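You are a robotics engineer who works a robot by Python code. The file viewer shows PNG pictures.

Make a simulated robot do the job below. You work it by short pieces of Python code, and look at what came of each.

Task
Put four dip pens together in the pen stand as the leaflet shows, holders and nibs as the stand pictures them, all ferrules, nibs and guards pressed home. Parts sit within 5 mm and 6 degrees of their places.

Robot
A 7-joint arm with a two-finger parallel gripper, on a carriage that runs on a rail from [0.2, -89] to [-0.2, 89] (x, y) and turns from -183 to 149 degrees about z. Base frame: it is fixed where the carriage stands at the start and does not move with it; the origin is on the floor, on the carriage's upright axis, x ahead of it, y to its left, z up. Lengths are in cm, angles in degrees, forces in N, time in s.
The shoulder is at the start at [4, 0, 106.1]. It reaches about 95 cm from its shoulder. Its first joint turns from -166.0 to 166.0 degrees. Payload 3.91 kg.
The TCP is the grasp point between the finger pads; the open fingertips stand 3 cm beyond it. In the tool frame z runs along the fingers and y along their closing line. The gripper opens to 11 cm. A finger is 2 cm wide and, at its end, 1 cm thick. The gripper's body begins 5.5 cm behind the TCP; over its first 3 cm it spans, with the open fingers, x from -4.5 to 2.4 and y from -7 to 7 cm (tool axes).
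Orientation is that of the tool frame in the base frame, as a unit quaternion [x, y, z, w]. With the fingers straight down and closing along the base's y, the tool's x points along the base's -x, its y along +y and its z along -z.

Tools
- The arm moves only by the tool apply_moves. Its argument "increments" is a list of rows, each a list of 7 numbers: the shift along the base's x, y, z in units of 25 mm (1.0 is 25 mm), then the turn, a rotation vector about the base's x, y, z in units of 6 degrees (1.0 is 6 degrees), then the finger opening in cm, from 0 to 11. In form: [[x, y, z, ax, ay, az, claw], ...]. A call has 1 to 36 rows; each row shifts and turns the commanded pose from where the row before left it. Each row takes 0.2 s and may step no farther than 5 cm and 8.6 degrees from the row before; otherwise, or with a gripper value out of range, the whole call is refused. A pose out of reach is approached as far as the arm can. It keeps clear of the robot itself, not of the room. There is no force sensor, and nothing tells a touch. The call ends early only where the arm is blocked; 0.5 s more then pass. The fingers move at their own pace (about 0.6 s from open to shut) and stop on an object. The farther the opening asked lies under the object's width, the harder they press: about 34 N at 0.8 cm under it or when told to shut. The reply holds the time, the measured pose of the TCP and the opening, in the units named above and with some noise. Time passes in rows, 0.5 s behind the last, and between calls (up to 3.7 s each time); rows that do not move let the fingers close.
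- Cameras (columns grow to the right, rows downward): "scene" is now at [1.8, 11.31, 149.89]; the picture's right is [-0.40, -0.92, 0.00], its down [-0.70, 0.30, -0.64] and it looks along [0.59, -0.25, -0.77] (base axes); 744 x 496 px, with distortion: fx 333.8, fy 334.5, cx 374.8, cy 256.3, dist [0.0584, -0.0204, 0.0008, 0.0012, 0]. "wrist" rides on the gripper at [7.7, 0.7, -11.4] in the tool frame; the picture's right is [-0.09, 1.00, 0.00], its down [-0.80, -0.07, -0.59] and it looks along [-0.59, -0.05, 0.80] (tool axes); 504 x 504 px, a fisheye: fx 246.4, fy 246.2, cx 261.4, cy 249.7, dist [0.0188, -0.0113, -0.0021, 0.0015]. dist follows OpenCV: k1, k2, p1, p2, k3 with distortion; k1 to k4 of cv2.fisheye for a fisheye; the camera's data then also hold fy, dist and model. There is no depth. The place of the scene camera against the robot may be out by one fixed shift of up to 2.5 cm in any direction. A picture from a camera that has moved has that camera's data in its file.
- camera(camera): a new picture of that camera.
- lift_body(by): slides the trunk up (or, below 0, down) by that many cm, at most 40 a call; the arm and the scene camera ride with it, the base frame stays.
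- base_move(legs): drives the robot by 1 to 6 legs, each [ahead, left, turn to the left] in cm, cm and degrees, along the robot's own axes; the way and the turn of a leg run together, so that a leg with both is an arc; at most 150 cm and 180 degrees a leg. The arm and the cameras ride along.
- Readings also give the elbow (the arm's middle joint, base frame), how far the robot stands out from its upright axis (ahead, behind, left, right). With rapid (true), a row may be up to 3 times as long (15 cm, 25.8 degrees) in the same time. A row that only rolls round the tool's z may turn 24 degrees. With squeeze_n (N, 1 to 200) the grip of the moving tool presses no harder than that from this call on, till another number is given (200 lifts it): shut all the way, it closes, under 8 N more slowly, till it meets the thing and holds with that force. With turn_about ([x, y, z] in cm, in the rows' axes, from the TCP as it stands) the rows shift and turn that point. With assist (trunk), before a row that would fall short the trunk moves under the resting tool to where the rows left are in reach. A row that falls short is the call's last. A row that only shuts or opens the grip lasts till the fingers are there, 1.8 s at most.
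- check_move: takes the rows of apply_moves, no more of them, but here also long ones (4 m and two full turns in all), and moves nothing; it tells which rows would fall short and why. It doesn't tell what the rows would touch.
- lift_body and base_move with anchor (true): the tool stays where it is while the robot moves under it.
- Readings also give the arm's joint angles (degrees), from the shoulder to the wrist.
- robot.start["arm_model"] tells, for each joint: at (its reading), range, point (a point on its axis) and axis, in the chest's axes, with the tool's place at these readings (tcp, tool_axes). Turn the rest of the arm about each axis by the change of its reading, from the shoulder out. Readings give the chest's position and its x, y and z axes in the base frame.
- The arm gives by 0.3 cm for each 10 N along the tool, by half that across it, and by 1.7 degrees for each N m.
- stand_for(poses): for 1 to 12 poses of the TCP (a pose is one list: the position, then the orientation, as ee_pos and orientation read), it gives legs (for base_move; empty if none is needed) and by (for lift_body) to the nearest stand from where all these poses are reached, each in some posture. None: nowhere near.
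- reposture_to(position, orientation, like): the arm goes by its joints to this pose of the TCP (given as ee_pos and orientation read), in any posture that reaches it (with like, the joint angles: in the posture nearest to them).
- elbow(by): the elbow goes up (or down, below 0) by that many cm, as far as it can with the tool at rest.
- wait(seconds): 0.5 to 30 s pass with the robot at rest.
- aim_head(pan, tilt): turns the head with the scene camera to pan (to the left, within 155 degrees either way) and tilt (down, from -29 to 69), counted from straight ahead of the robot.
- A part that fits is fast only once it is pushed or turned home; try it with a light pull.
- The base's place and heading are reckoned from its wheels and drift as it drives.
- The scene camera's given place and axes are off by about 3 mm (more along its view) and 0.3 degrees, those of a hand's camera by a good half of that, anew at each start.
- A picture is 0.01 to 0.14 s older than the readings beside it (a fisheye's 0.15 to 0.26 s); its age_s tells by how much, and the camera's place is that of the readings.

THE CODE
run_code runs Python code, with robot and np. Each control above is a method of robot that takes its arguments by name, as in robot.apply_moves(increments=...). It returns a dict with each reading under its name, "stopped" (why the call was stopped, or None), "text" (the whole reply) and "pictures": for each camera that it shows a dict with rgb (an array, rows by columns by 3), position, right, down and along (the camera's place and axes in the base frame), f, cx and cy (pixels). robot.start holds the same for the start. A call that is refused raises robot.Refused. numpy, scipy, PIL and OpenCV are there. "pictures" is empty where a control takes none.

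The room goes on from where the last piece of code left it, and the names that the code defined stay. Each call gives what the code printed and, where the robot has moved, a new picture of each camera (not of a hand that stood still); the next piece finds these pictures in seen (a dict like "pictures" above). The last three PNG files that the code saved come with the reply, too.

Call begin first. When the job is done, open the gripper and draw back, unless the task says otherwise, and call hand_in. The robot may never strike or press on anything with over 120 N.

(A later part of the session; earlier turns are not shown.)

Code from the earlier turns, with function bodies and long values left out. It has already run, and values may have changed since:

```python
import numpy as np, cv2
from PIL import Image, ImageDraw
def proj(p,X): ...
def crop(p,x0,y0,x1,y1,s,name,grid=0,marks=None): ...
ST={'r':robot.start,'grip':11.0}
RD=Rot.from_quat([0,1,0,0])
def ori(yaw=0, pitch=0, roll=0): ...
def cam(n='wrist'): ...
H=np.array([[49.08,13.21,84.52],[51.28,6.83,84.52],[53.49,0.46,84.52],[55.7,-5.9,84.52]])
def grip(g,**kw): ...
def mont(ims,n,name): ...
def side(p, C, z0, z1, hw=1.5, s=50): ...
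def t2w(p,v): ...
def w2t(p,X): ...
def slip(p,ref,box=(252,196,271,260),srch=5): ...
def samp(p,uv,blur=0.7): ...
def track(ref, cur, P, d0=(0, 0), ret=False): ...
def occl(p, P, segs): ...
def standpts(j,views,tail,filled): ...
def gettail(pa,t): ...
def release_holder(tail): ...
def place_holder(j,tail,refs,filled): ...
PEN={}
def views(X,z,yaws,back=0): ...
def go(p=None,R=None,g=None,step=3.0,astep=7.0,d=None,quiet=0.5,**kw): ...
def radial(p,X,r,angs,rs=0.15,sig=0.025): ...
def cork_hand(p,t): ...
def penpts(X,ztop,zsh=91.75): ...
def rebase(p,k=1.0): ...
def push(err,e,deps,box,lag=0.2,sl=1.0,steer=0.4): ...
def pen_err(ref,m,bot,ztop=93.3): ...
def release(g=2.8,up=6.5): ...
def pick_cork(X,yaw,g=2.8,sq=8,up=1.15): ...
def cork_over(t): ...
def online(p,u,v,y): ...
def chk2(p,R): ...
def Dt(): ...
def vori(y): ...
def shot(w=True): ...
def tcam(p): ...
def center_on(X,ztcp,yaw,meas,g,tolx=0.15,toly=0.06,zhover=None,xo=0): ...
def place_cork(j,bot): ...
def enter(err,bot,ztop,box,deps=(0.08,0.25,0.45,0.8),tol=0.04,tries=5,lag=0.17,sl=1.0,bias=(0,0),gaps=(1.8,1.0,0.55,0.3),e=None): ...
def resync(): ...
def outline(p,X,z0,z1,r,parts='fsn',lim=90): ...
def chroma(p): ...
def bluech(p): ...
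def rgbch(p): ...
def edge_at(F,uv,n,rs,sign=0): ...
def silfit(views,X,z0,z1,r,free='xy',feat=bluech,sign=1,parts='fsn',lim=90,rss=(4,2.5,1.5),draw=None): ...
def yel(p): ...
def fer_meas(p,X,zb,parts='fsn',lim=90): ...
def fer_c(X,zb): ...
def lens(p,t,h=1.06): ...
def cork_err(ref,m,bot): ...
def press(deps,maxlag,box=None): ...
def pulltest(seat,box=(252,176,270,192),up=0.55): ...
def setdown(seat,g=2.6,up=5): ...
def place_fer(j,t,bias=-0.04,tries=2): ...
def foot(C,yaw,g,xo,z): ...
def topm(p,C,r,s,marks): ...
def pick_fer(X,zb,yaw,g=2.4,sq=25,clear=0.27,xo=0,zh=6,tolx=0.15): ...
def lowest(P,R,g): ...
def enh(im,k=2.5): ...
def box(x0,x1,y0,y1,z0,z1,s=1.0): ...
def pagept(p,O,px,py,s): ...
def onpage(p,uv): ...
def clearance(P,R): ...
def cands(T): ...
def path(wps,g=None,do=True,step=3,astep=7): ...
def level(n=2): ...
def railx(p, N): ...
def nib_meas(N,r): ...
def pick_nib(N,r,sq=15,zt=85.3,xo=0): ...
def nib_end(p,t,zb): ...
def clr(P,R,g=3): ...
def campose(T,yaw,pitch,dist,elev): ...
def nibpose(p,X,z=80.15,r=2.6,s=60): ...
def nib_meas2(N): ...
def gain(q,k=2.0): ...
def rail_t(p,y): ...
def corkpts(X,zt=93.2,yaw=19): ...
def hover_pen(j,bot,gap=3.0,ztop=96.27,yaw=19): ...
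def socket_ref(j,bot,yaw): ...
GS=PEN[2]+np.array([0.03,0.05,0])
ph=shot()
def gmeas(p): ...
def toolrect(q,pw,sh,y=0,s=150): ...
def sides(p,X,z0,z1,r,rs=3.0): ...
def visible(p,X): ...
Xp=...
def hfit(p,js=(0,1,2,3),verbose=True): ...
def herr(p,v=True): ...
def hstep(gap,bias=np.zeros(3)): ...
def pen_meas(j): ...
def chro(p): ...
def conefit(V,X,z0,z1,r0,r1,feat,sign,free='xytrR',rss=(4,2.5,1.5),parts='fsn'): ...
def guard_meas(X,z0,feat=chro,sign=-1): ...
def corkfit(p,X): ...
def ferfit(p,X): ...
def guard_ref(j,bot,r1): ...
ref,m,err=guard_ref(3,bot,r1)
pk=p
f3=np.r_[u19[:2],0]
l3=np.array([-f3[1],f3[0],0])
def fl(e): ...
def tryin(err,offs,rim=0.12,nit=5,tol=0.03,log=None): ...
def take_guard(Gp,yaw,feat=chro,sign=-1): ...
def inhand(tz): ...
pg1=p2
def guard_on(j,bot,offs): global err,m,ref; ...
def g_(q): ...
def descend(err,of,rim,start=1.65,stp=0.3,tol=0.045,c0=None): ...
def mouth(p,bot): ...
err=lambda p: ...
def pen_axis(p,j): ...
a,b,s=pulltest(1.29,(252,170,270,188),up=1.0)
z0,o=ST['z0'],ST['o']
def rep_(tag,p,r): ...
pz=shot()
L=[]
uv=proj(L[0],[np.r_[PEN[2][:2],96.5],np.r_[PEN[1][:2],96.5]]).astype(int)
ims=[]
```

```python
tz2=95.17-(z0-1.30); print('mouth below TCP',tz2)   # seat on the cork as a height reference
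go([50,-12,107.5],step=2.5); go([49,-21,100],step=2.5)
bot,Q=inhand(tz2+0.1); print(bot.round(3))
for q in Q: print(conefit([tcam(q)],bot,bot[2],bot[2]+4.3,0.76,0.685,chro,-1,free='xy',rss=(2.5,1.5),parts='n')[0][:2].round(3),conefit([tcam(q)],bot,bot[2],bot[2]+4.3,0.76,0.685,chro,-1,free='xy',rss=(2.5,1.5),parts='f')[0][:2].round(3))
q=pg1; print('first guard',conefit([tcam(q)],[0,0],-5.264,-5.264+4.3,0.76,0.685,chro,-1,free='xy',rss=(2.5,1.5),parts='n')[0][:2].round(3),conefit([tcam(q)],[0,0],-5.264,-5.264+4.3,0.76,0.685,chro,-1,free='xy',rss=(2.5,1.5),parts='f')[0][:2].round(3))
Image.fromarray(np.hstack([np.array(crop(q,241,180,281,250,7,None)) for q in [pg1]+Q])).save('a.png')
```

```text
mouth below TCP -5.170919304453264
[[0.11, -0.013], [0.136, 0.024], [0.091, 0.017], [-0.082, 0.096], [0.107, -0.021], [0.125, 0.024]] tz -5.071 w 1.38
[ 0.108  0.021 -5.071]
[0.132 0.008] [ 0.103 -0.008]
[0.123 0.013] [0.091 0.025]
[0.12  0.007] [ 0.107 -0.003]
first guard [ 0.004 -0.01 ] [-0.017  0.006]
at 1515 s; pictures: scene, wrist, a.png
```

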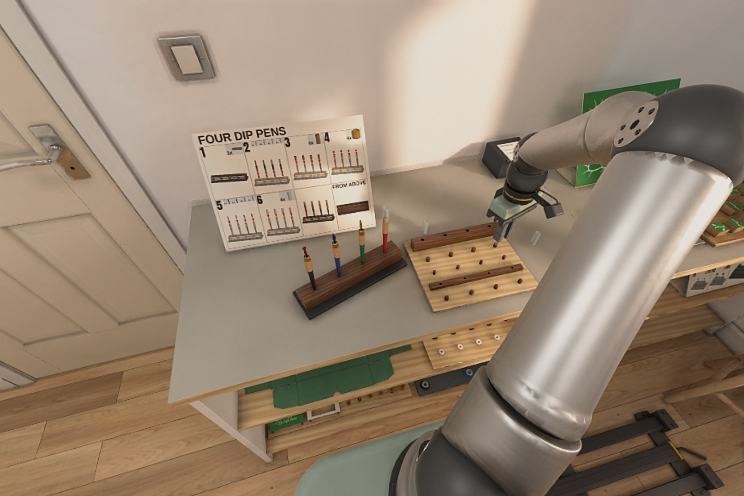

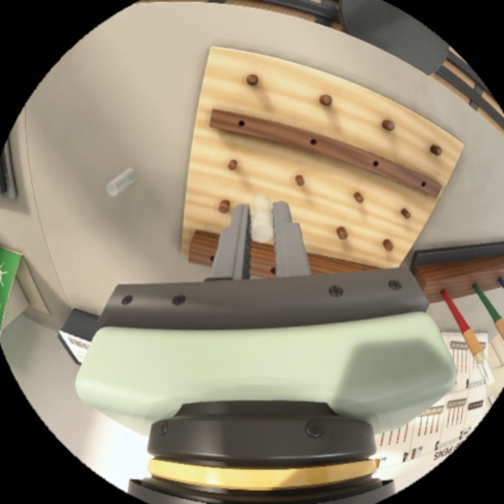

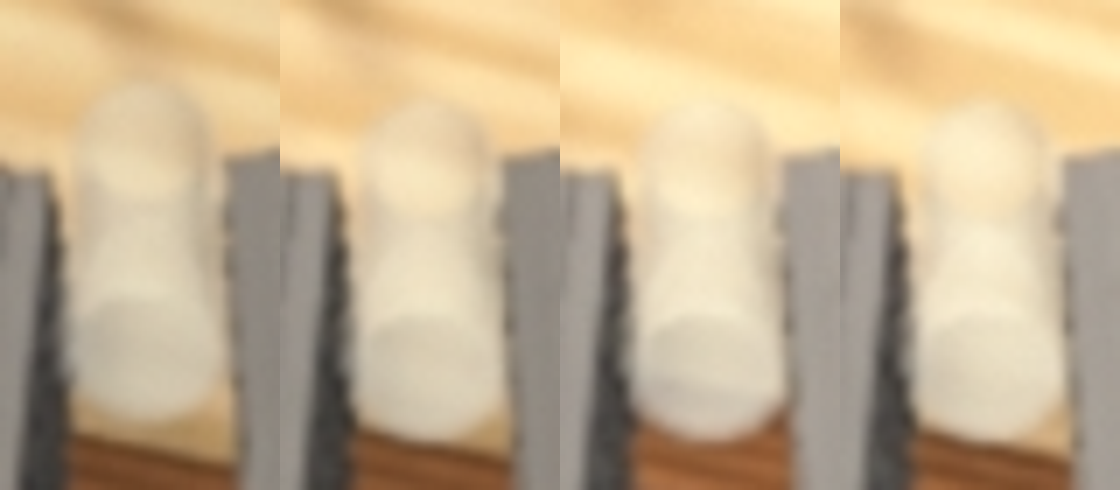

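```python
def guard_on(j,bot,of,rim=0.1):
    global ref,m,err
    go([ST['cp'][0],ST['cp'][1],107.5],step=2.5); go(np.r_[PEN[j][:2],107.5],ori(19),step=2.5); level()
    r1=hover_pen(j,bot,4.0,yaw=19); ref,m,err=guard_ref(j,bot,r1)
    z0=96.27-bot[2]; bias=of[0]*f3+of[1]*l3; aims=[ST['cp'][:2]+err(ref)[:2]]; os_=[]
    for gap in (2.9,2.55,2.2):
        c=np.mean(aims[-3:],axis=0)+bias[:2]; go([c[0],c[1],z0+gap],step=1); p=shot(); e=err(p); aims.append(ST['cp'][:2]+e[:2]); os_.append(p['pt'][2]-ST['cp'][2])
        print('gap %.2f'%(p['pt'][2]-z0),'miss',(-fl(e)-of).round(3))
    ST['z0']=z0; ST['o']=np.mean(os_); grip(0,squeeze_n=20)
    return descend(err,np.array(of),rim)
bot=np.array([0.25,0.0,-5.37])
p,ok=guard_on(1,bot,(0.0,0.0)); print(ok,ST['o'])
mont([mouth(pk,np.array([-0.02,0,-5.264])),mouth(p,bot)],2,'a.png')
```

```text
tilt [-0.13  0.12]
pen [ 0.03 -0.07  0.  ] agree [-0.011 -0.004  0.   ] 0.24 0.32
gap 2.95 miss [-0.036  0.072]
gap 2.52 miss [0.018 0.029]
gap 2.21 miss [-0.046 -0.032]
miss on the way [[-0.02, -0.03], [0.03, 0.06], [-0.01, -0.03], [0.03, 0.06], [-0.03, -0.03], [-0.1, 0.09]]
miss on the way [[0.05, 0.01], [0.04, 0.01], [0.02, 0.02], [0.04, 0.01]]
  dep 0.25 real 0.25 miss [0.012 0.009]
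  dep 0.39 real 0.39 miss [ 0.054 -0.006]
  dep 0.53 real 0.52 miss [ 0.056 -0.005]
True 0.010681699202265804
at 1544 s; pictures: scene, wrist, a.png
```

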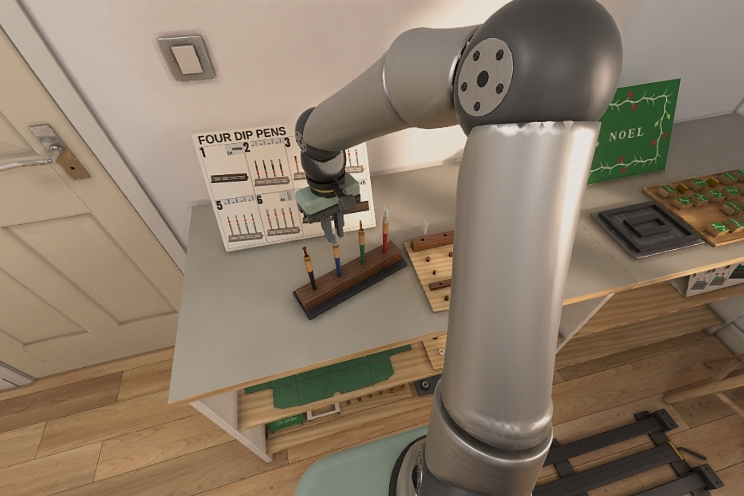

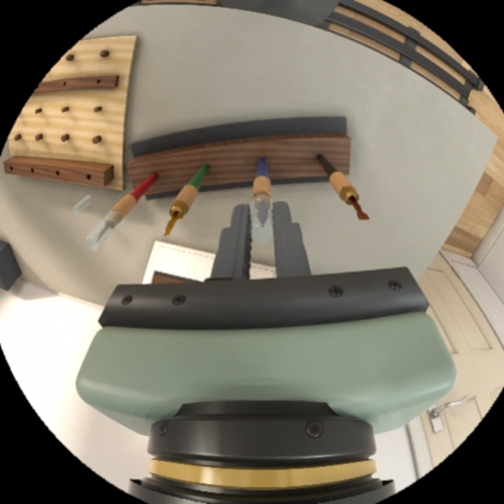

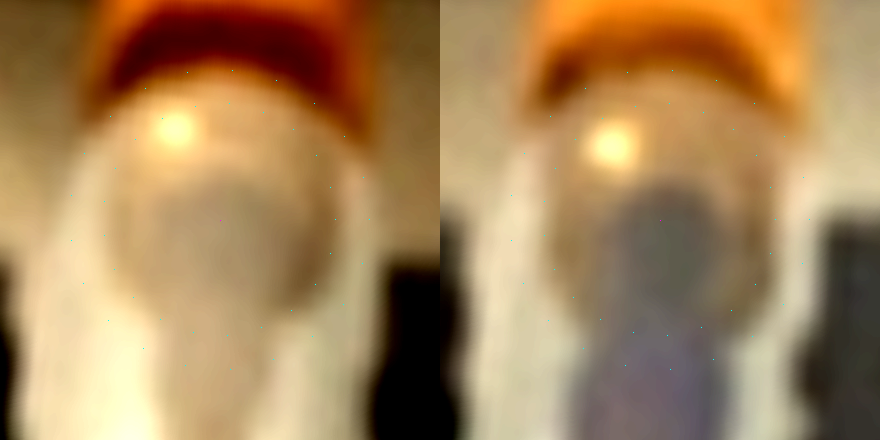

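```python
P=press((0.7,0.88,1.0,1.1,1.2,1.3,1.42,1.55,1.68,1.8),0.46)
seat=np.mean([ST['z0']-q['pt'][2] for q in P[-3:]]); print('seat',seat)
a,b,s=pulltest(seat,(252,170,270,188),up=1.0)
mont([np.array(crop(q,243,160,279,250,7,None)) for q in (P[3],P[-3],P[-1],a,b)],5,'a.png')
```

```text
dep 0.70 real 0.75 lag -0.05 xy [0.05 0.03] [-0.1   0.09] w 1.37
dep 0.88 real 0.82 lag 0.06 xy [ 0.15 -0.01] [-0.06  0.06] w 1.37
dep 1.00 real 0.99 lag 0.01 xy [ 0.1  -0.09] [-0.14  0.08] w 1.37
dep 1.10 real 1.11 lag -0.01 xy [ 0.12 -0.03] [-0.06  0.04] w 1.37
dep 1.20 real 1.17 lag 0.03 xy [0.04 0.09] [-0.1  0.1] w 1.37
dep 1.30 real 1.17 lag 0.13 xy [0.04 0.09] [-0.05  0.11] w 1.37
dep 1.42 real 1.18 lag 0.24 xy [0.05 0.1 ] [-0.02  0.1 ] w 1.37
dep 1.55 real 1.18 lag 0.37 xy [0.07 0.06] [-0.01  0.15] w 1.37
dep 1.68 real 1.25 lag 0.43 xy [ 0.09 -0.03] [0.01 0.14] w 1.37
dep 1.80 real 1.25 lag 0.55 xy [ 0.1  -0.04] [0.03 0.17] w 1.37
seat 1.2237051072507417
pull: rose 0.99 shift of holder in picture (0.0, -0.2, 0.99)
at 1557 s; pictures: scene, wrist, a.png
```

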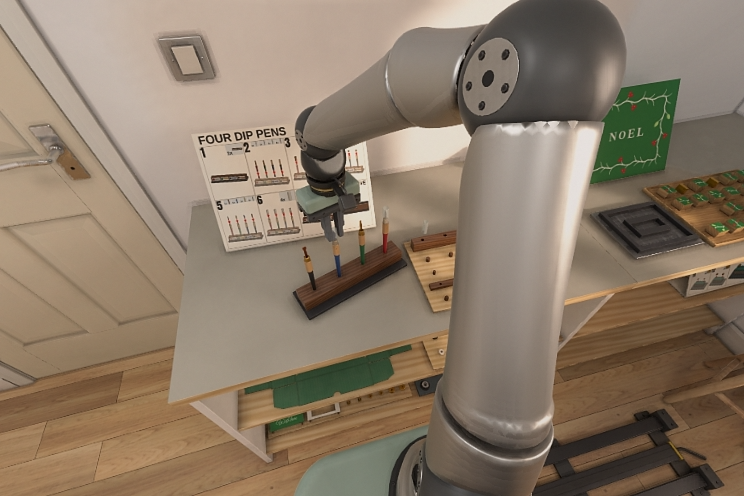

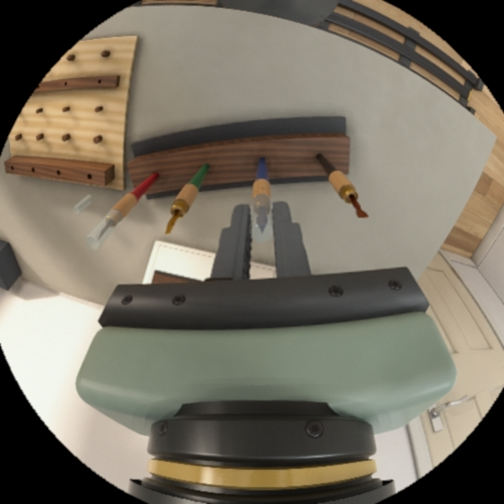

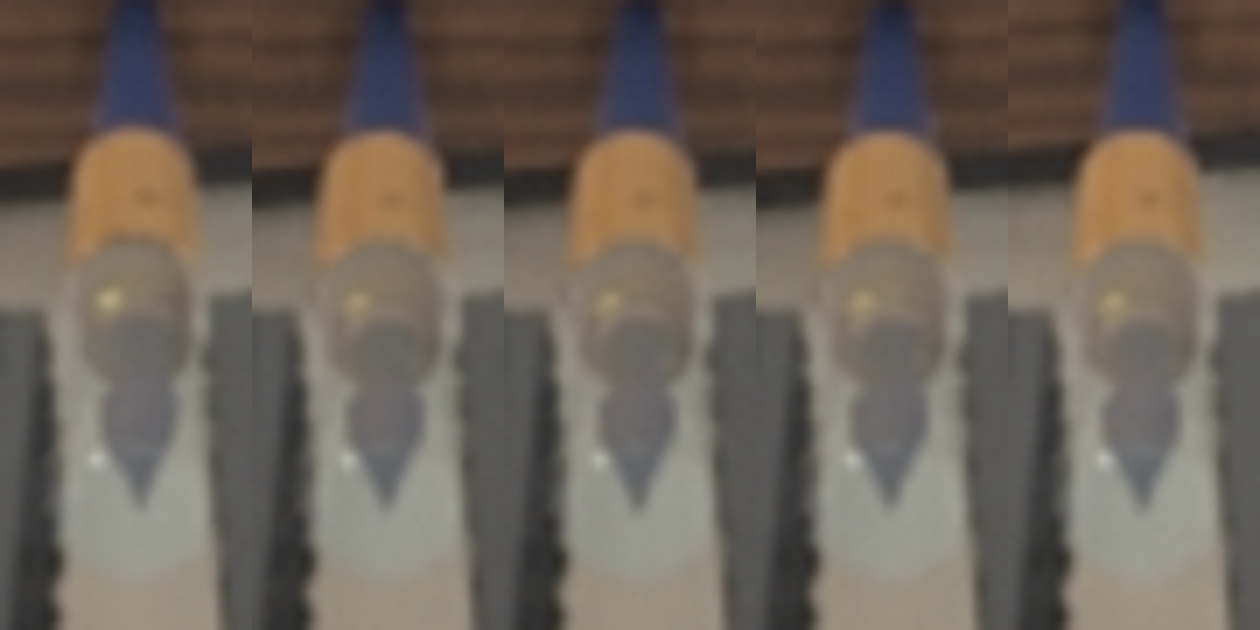

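```python
P=press((0.8,seat+0.1,seat+0.35),0.3)
p=release(3.2,7.5)
go(np.r_[PEN[2][:2],106.5],ori(-71),g=2.2); level()
ul71=ori(-71).apply(RD.inv().apply([0,1,0]))
pb,t=center_on(GS,99.9,-71,lambda p:pen_meas(2)(p)+ul71*0.1,2.2,zhover=102.8,toly=0.05,xo=-0.1,tolx=0.15)
crop(pb,221,150,301,270,6,'a.png',marks=proj(pb,[t2w(pb,t)]))
```

```text
dep 0.80 real 0.88 lag -0.08 xy [0.17 0.08] [-0.14  0.1 ] w 1.37
dep 1.32 real 1.28 lag 0.04 xy [0.08 0.02] [-0.1   0.11] w 1.37
dep 1.57 real 1.24 lag 0.34 xy [0.12 0.09] [0.1  0.08] w 1.37
tilt [-0.11 -0.23]
   pen [ 0.13 -0.    0.  ] 0.3
   pen [ 0.04 -0.1   0.  ] 0.32
feature in tool [-0.116  0.004 -3.889] z 100.16 [-0.1  -0.22]
   pen [ 0.01 -0.06  0.  ] 0.31
feature in tool [-0.066  0.095 -3.693] z 99.96 [-0.16 -0.22]
   pen [ 0.07 -0.14  0.  ] 0.31
feature in tool [-0.069 -0.005 -3.745] z 100.02 [-0.22 -0.26]
at 1574 s; pictures: scene, wrist, a.png
```

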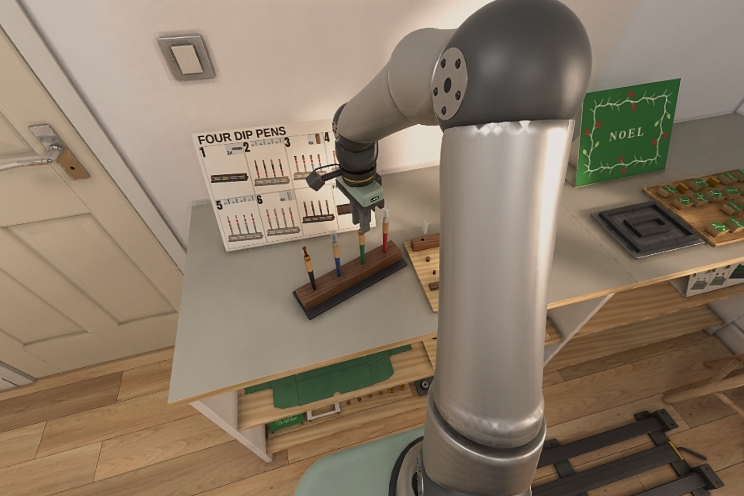

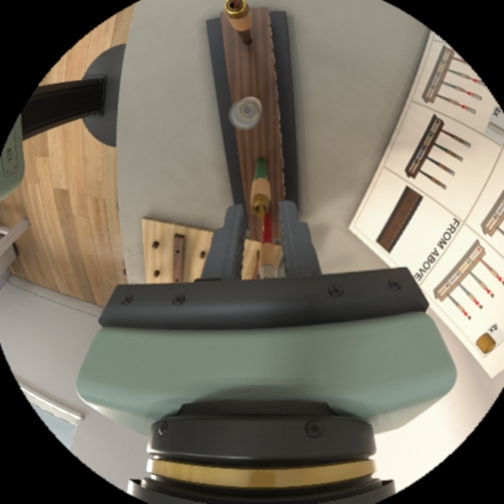

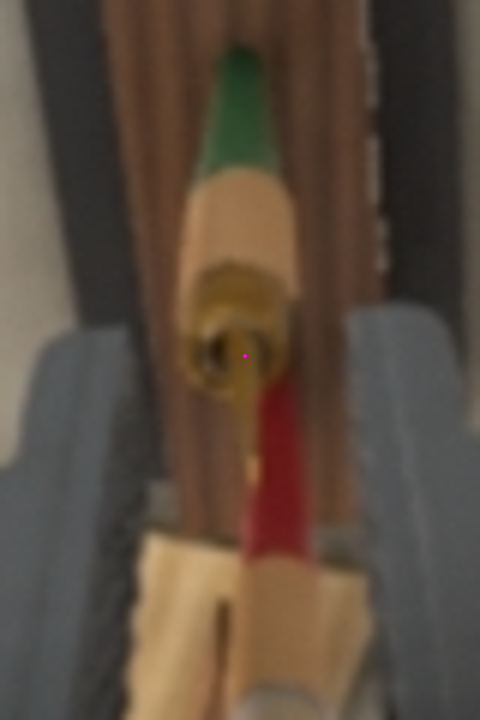

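```python
grip(0,squeeze_n=4); p0=shot(); print(ST['r']['gripper_width'])
ST['z0']=(p0['pt'][2]+pb['pt'][2])/2+1.0; ST['o']=ST['z0']-1.0-ST['cp'][2]; z0,o=ST['z0'],ST['o']; print(o)
L=[p0]
for dep in (0.75,0.5,0.3):
    go([ST['cp'][0],ST['cp'][1],z0-dep-o],step=0.15); p=shot(); L.append(p); print(dep,round(z0-p['pt'][2],2),'cork in pic',slip(p,p0,(252,170,270,188),srch=6),'ferrule',slip(p,p0,(252,190,270,202),srch=6),ST['r']['gripper_width'])
mont([np.array(crop(q,243,150,279,240,8,None)) for q in L],4,'a.png')
```

```text
0.03
-0.06743197577695526
0.75 0.69 cork in pic (0.0, 0.0, 1.0) ferrule (0.0, 0.0, 1.0) 0.03
0.5 0.5 cork in pic (0.0, 0.0, 1.0) ferrule (0.0, 0.0, 1.0) 0.03
0.3 0.35 cork in pic (-0.2, 0.0, 1.0) ferrule (0.0, 0.0, 1.0) 0.03
at 1579 s; pictures: scene, wrist, a.png
```

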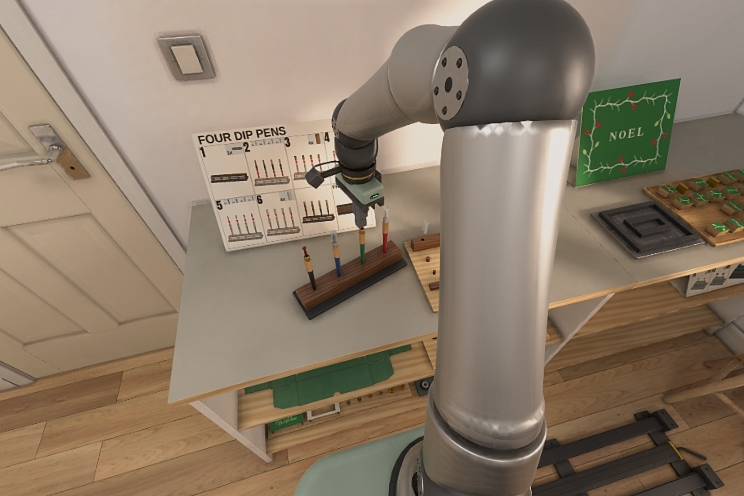

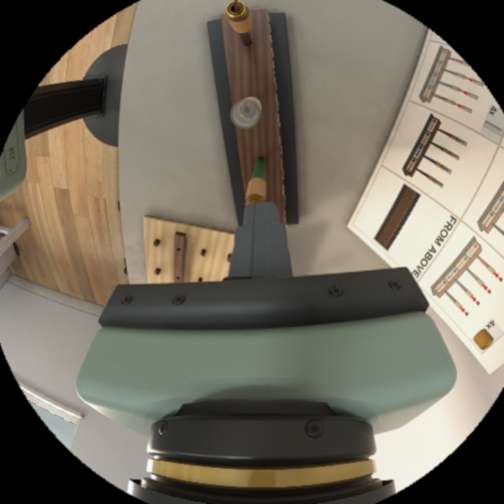

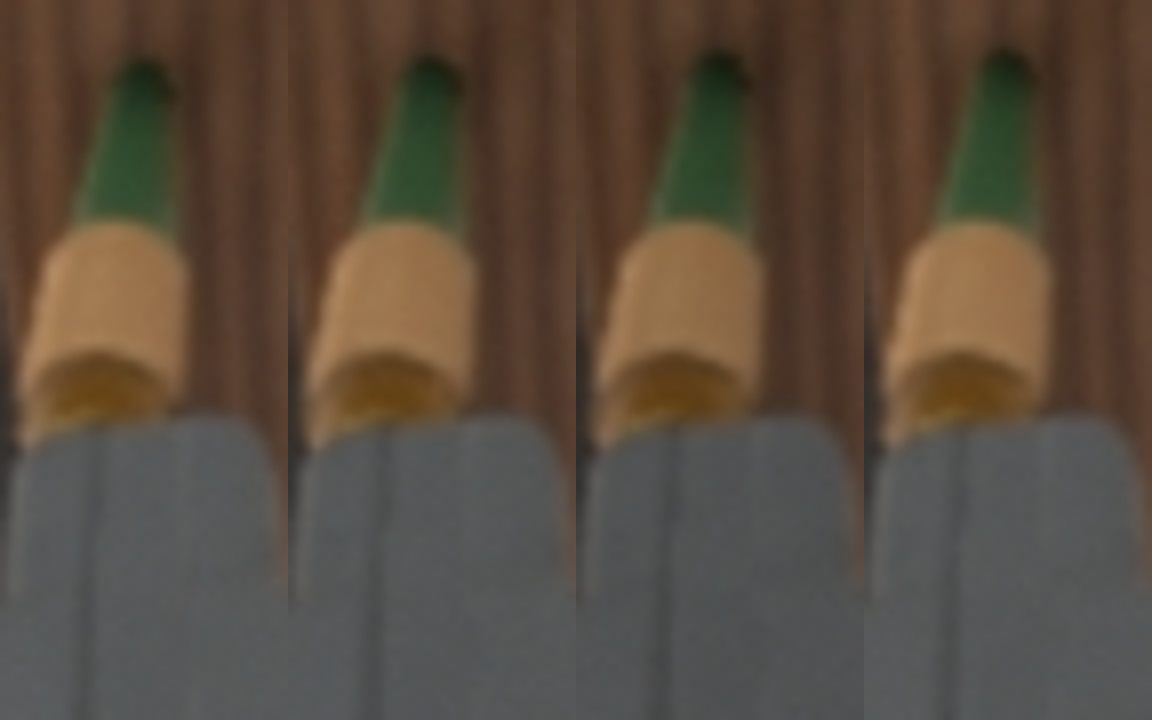

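```python
p=shot(); SS=[cam('scene') for k in range(3)]; avg=dict(SS[0]); avg['rgb']=np.mean([q['rgb'] for q in SS],0).astype(np.uint8)
A=np.array(crop(p,221,150,301,290,6,None)).astype(float); A=np.clip((A-30)*2,0,255).astype(np.uint8)
B=np.array(crop(avg,335,195,395,279,10,None)); Image.fromarray(np.hstack([A,B])).save('a.png')
print(w2t(p,pen_axis(p,2)).round(2),w2t(pb,pen_axis(pb,2)).round(2))
```

```text
[ 0.11 -0.49 -4.4 ] [-0.07 -0.1  -3.75]
at 1580 s; pictures: scene, wrist, a.png
```

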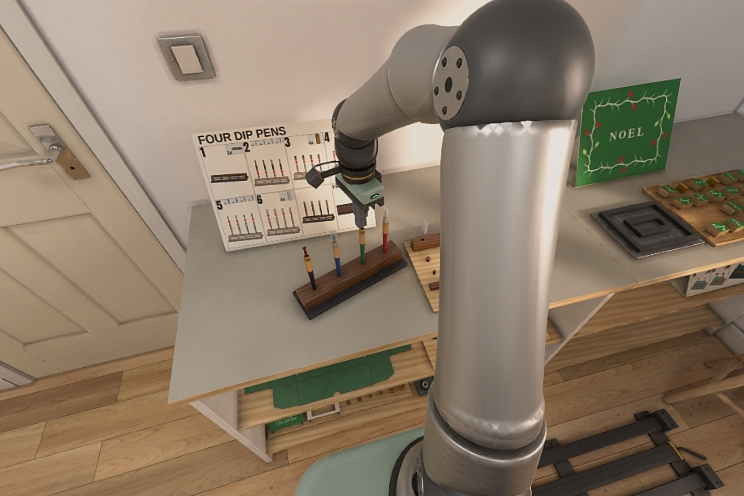

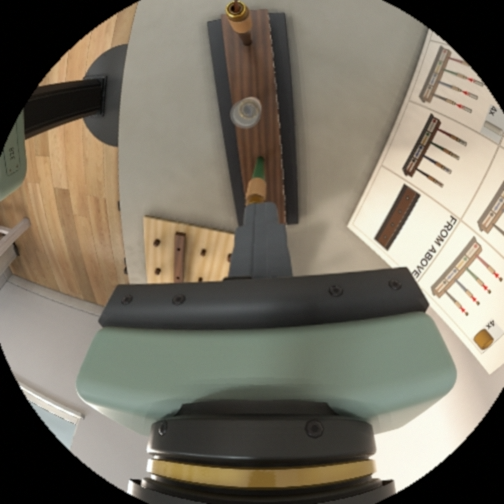

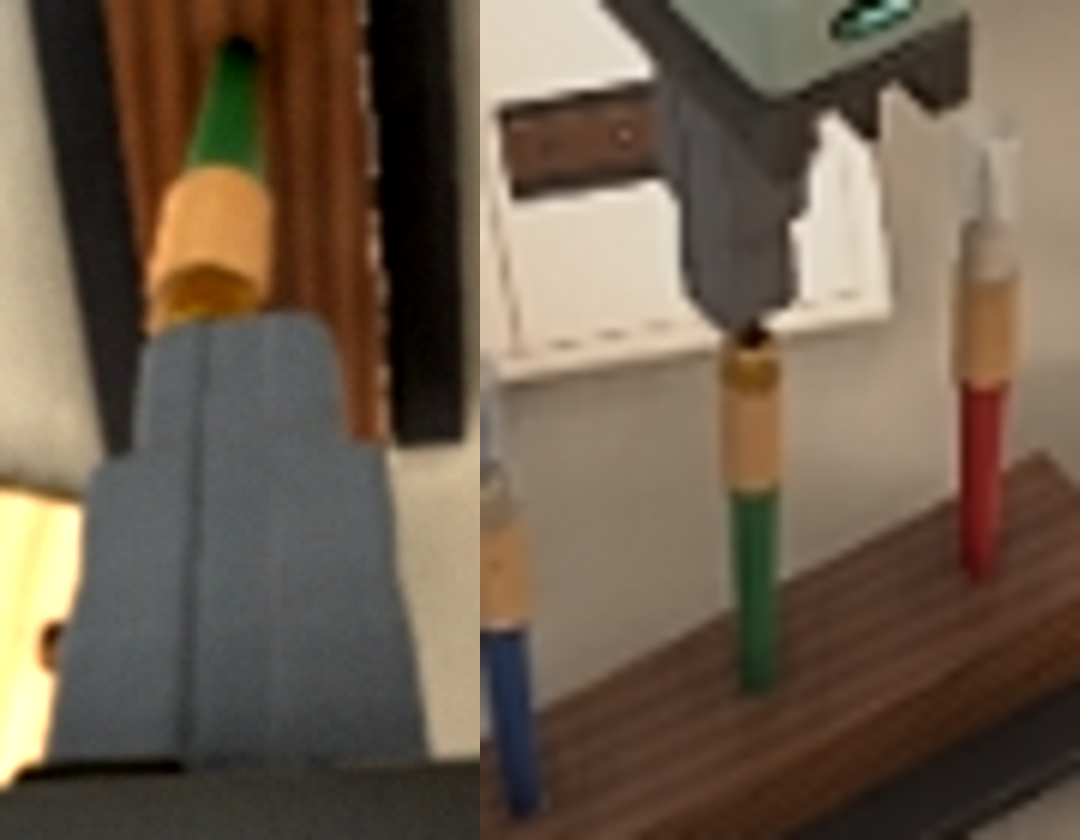

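```python
go([ST['cp'][0],ST['cp'][1],z0-0.9-o],step=0.2); go(d=ul71*-0.55,step=0.15); p1=shot(); print(w2t(p1,pen_axis(p1,2)).round(2),(pen_axis(p1,2)-PEN[2]).round(2))
Image.fromarray(np.array(crop(p1,221,130,301,250,6,None))).save('a.png')
```

```text
[-0.06 -0.2  -4.01] [-0.33 -0.16  0.  ]
at 1583 s; pictures: scene, wrist, a.png
```

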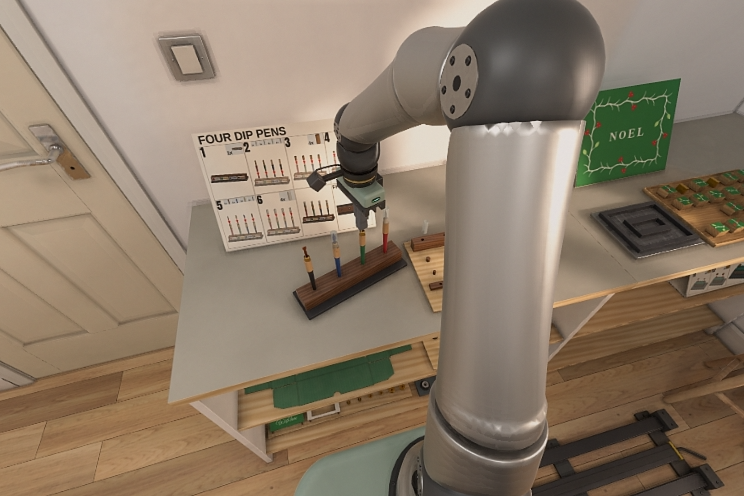

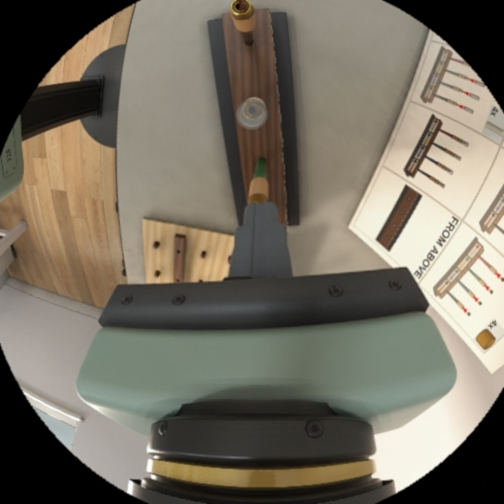

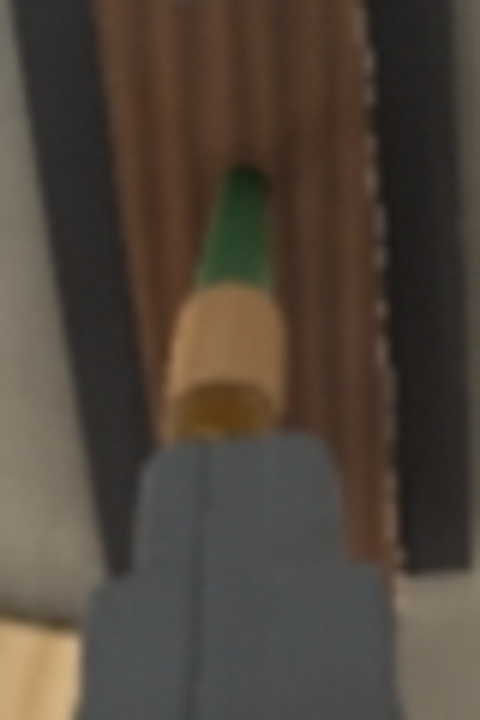

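```python
L=[p1]
def st_(p): 
    ax=pen_axis(p,2); print('pen in tool',w2t(p,ax).round(2),'pen lean %.2f'%((ax-PEN[2])@ul71),'tool y %.2f'%((p['pt']-PEN[2])@ul71),'z %.2f'%p['pt'][2],'w',ST['r']['gripper_width'])
st_(p1)
for k in range(3):
    go(d=ul71*0.27,step=0.15); p=shot(); st_(p); L.append(p)
mont([np.array(crop(q,238,150,284,240,6,None)) for q in L],4,'a.png')
```

```text
pen in tool [-0.06 -0.2  -4.01] pen lean -0.37 tool y -0.21 z 100.28 w 0.03
pen in tool [-0.04 -0.27 -3.96] pen lean -0.38 tool y -0.12 z 100.23 w 0.03
pen in tool [-0.1  -0.37 -3.92] pen lean -0.27 tool y 0.09 z 100.19 w 0.03
pen in tool [-0.14 -0.4  -3.84] pen lean 0.01 tool y 0.41 z 100.11 w 0.03
at 1587 s; pictures: scene, wrist, a.png
```

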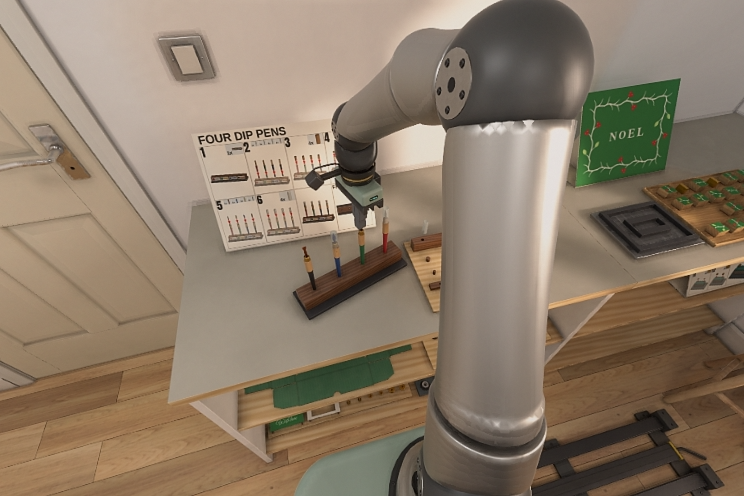

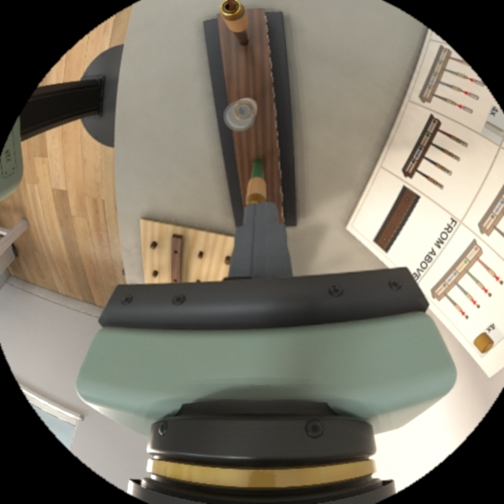

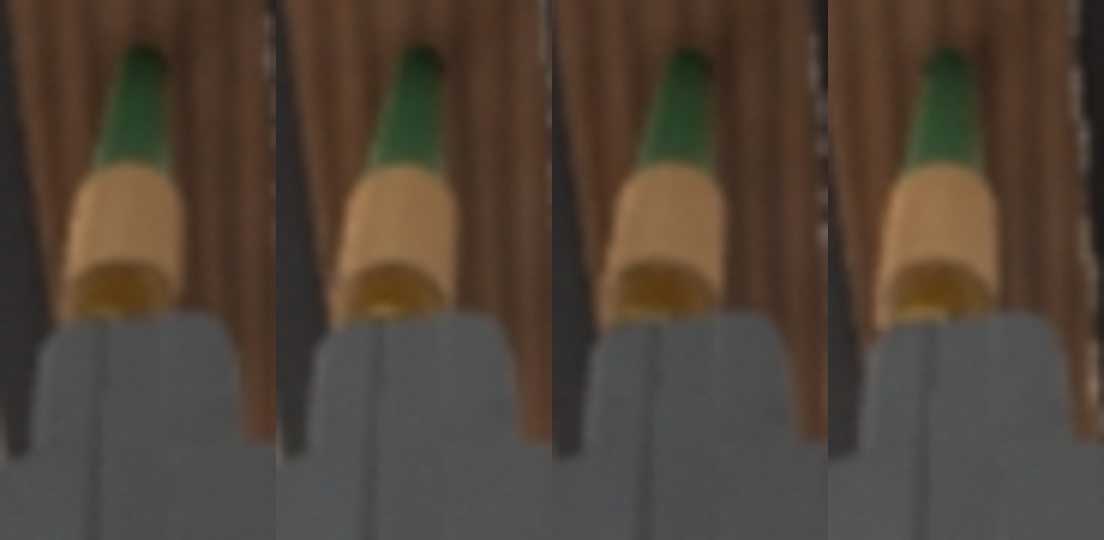

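```python
go(d=ul71*0.2,step=0.15); p=shot(); st_(p); L=[p]
grip(0.9); p=shot(); st_(p); L.append(p)
mont([np.array(crop(q,231,150,291,250,8,None)) for q in L],2,'a.png')
```

```text
pen in tool [-0.13 -0.5  -3.82] pen lean 0.07 tool y 0.56 z 100.09 w 0.03
pen in tool [-0.11 -1.   -3.82] pen lean -0.43 tool y 0.56 z 100.09 w 0.98
at 1589 s; pictures: scene, wrist, a.png
```

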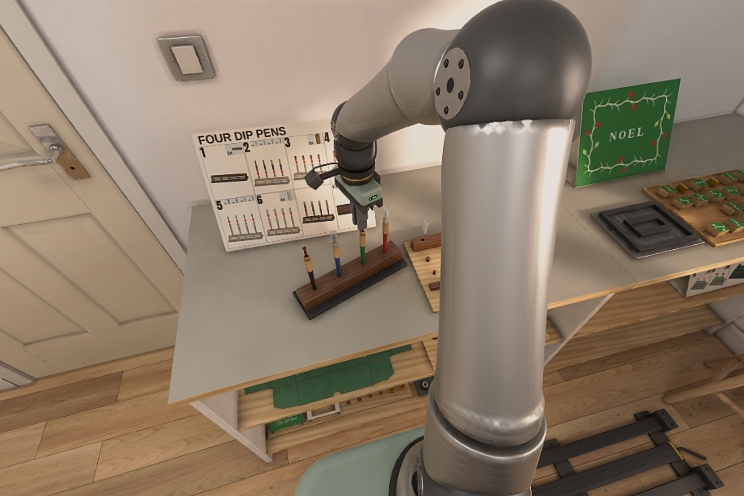

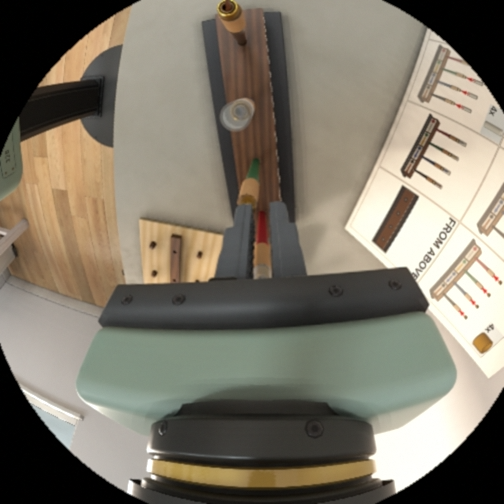

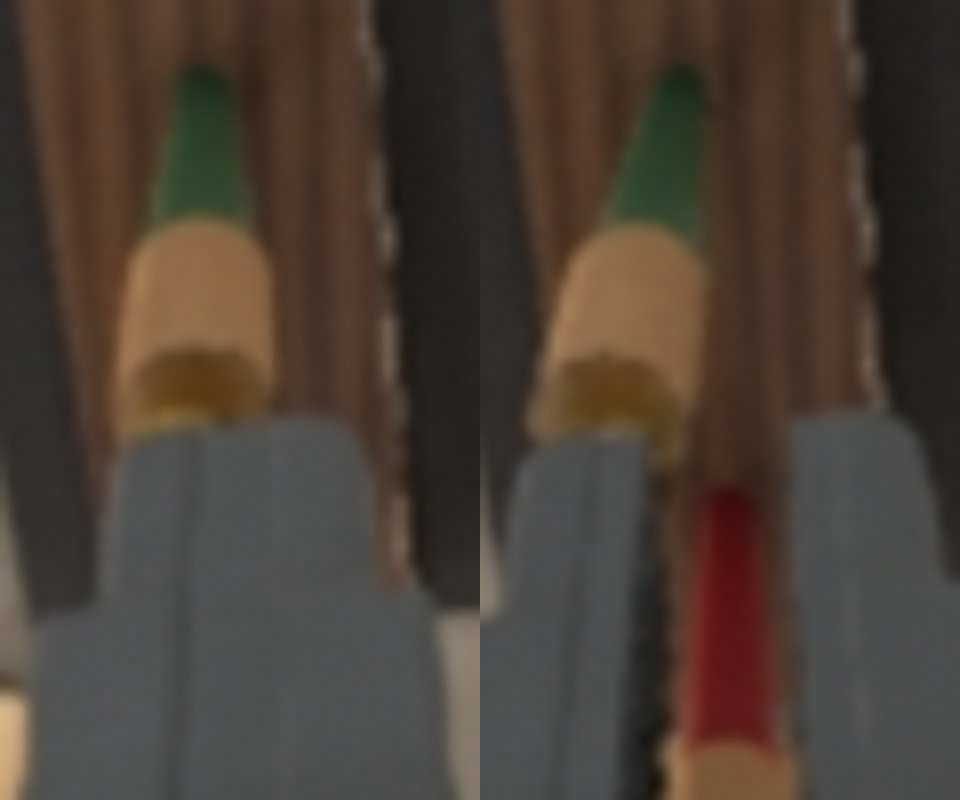

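```python
def guardtop(p,j):
    x,e=conefit([p],PEN[j],99.0,99.4,0.72,0.70,rgbch,0,free='xy',rss=(4,2.5),parts='fsn'); return x[:2]
pst=p; SP=np.array([np.r_[(H[1][:2]+H[0][:2])/2+a_*ul71[:2]+b_*np.array([-ul71[1],ul71[0]]),84.52] for a_ in np.arange(-2.2,2.2,0.15) for b_ in np.arange(-2,2,0.4)])
L=[p]
for k in range(4):
    go(d=-ul71*0.15,step=0.1); p=shot(); st_(p); L.append(p); print('    stand shift',track(pst,p,SP).round(2)@ul71,'blue guard',((guardtop(p,1)-guardtop(pst,1))@ul71[:2]).round(2))
    if w2t(p,pen_axis(p,2))[1]>-0.55: break
mont([np.array(crop(q,231,150,281,250,5,None)) for q in L],5,'a.png')
```

```text
pen in tool [-0.12 -0.93 -3.84] pen lean -0.41 tool y 0.51 z 100.11 w 0.97
    stand shift 0.05735483229140207 blue guard -0.04
pen in tool [-0.07 -0.85 -3.89] pen lean -0.44 tool y 0.38 z 100.16 w 0.95
    stand shift 0.025733593478851003 blue guard -0.0
pen in tool [-0.12 -0.8  -3.77] pen lean -0.42 tool y 0.34 z 100.05 w 0.94
    stand shift 0.02698102898973713 blue guard 0.0
pen in tool [-0.1  -0.17 -3.88] pen lean 0.03 tool y 0.17 z 100.15 w 0.95
    stand shift -0.02542173460112947 blue guard -0.25
at 1594 s; pictures: scene, wrist, a.png
```

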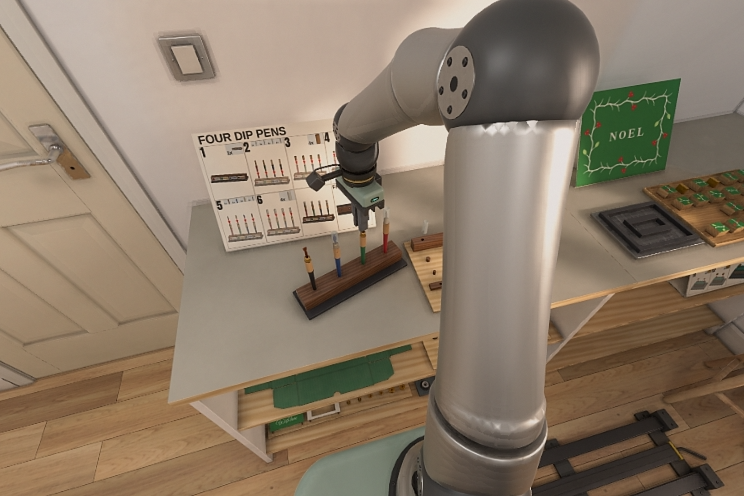

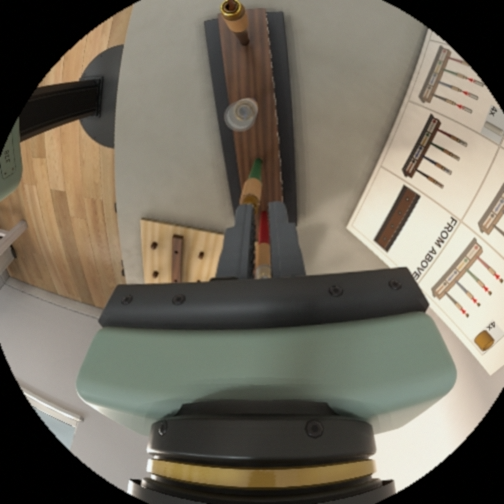

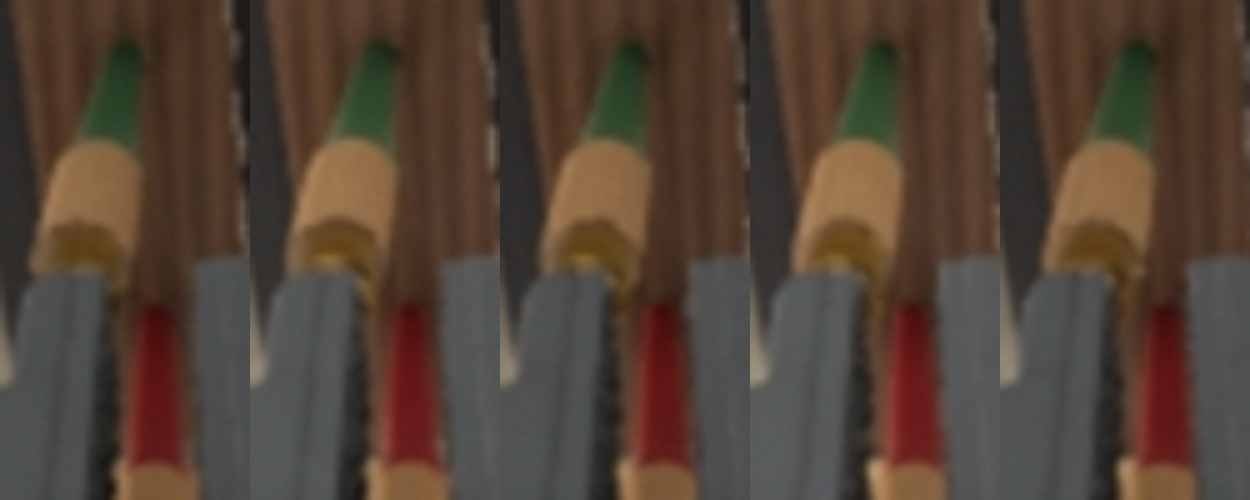

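```python
lastX=PEN[2]-0.42*ul71
def st_(p):
    global lastX
    x,e=silfit([p],lastX,91.82,94.6,0.74,free='xy',feat=rgbch,sign=0,parts='sn',rss=(3,2,1.5)); ax=np.array([x[0],x[1],96.27]); lastX=ax
    print('pen in tool',w2t(p,ax).round(2),'pen lean %.2f'%((ax-PEN[2])@ul71),'tool y %.2f cmd %.2f'%((p['pt']-PEN[2])@ul71,(ST['cp']-PEN[2])@ul71),'z %.2f'%p['pt'][2],'w',ST['r']['gripper_width'],'| stand %.2f'%(track(pst,p,SP)@ul71),'rms %.2f'%e); return w2t(p,ax)
st_(p); L=[p]
for k in range(3):
    go(d=-ul71*0.15,step=0.1); p=shot(); t=st_(p); L.append(p)
    if t[1]>-0.35: break
mont([np.array(crop(q,215,90,285,250,4,None)) for q in [pst]+L],5,'a.png')
```

```text
pen in tool [-0.07 -0.78 -3.88] pen lean -0.58 tool y 0.17 cmd 0.11 z 100.15 w 0.95 | stand -0.02 rms 0.54
pen in tool [-0.04 -0.77 -3.9 ] pen lean -0.71 tool y 0.02 cmd -0.04 z 100.18 w 0.95 | stand -0.08 rms 0.56
pen in tool [-0.01 -0.76 -3.99] pen lean -0.83 tool y -0.11 cmd -0.19 z 100.26 w 0.95 | stand -0.13 rms 0.61
pen in tool [-0.06 -0.73 -3.83] pen lean -0.80 tool y -0.12 cmd -0.34 z 100.11 w 0.95 | stand -0.02 rms 0.64
at 1598 s; pictures: scene, wrist, a.png
```

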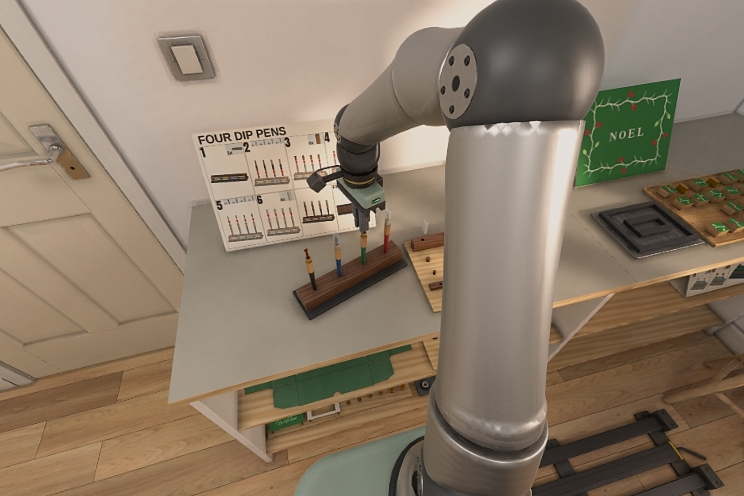

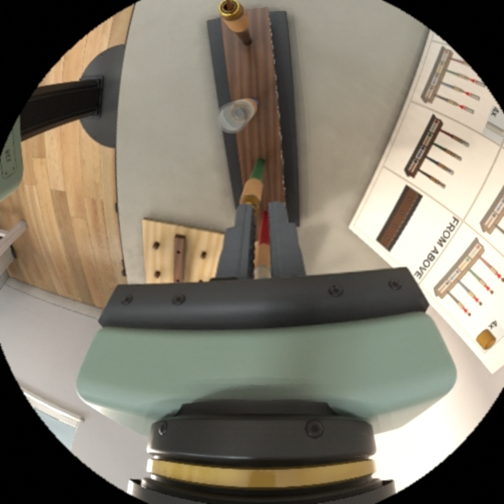

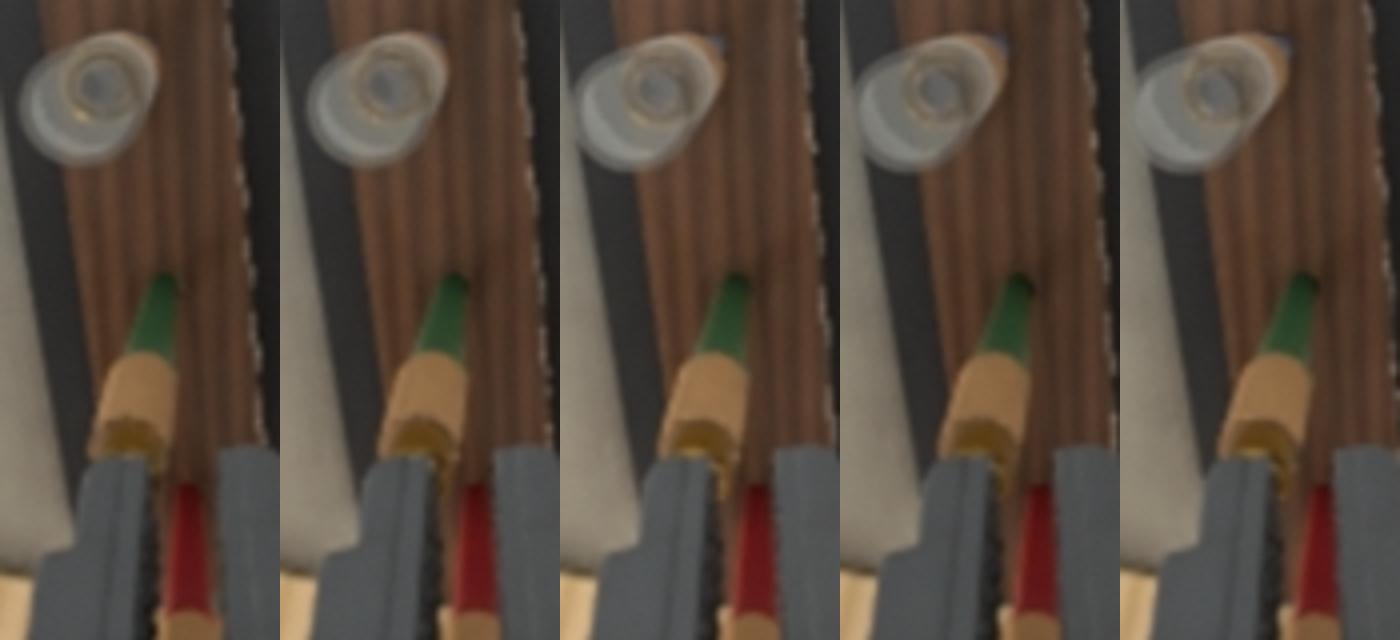

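```python
L=[]
for k in range(5):
    go(d=ul71*0.25,step=0.1); lastX=lastX+ul71*0.15; p=shot(); t=st_(p); L.append(p)
mont([np.array(crop(q,215,90,285,250,4,None)) for q in L],5,'a.png')
```

```text
pen in tool [-0.05 -0.77 -3.96] pen lean -0.77 tool y -0.03 cmd -0.09 z 100.24 w 0.95 | stand -0.13 rms 0.58
pen in tool [-0.06 -0.79 -3.88] pen lean -0.51 tool y 0.24 cmd 0.16 z 100.16 w 0.95 | stand 0.02 rms 0.55
pen in tool [-0.07 -0.9  -3.86] pen lean -0.48 tool y 0.41 cmd 0.41 z 100.13 w 0.98 | stand 0.00 rms 0.48
pen in tool [-0.09 -1.   -3.83] pen lean -0.39 tool y 0.61 cmd 0.66 z 100.10 w 0.98 | stand 0.04 rms 0.39
pen in tool [-0.06 -1.05 -3.96] pen lean -0.14 tool y 0.91 cmd 0.91 z 100.23 w 0.98 | stand 0.06 rms 0.37
at 1606 s; pictures: scene, wrist, a.png
```

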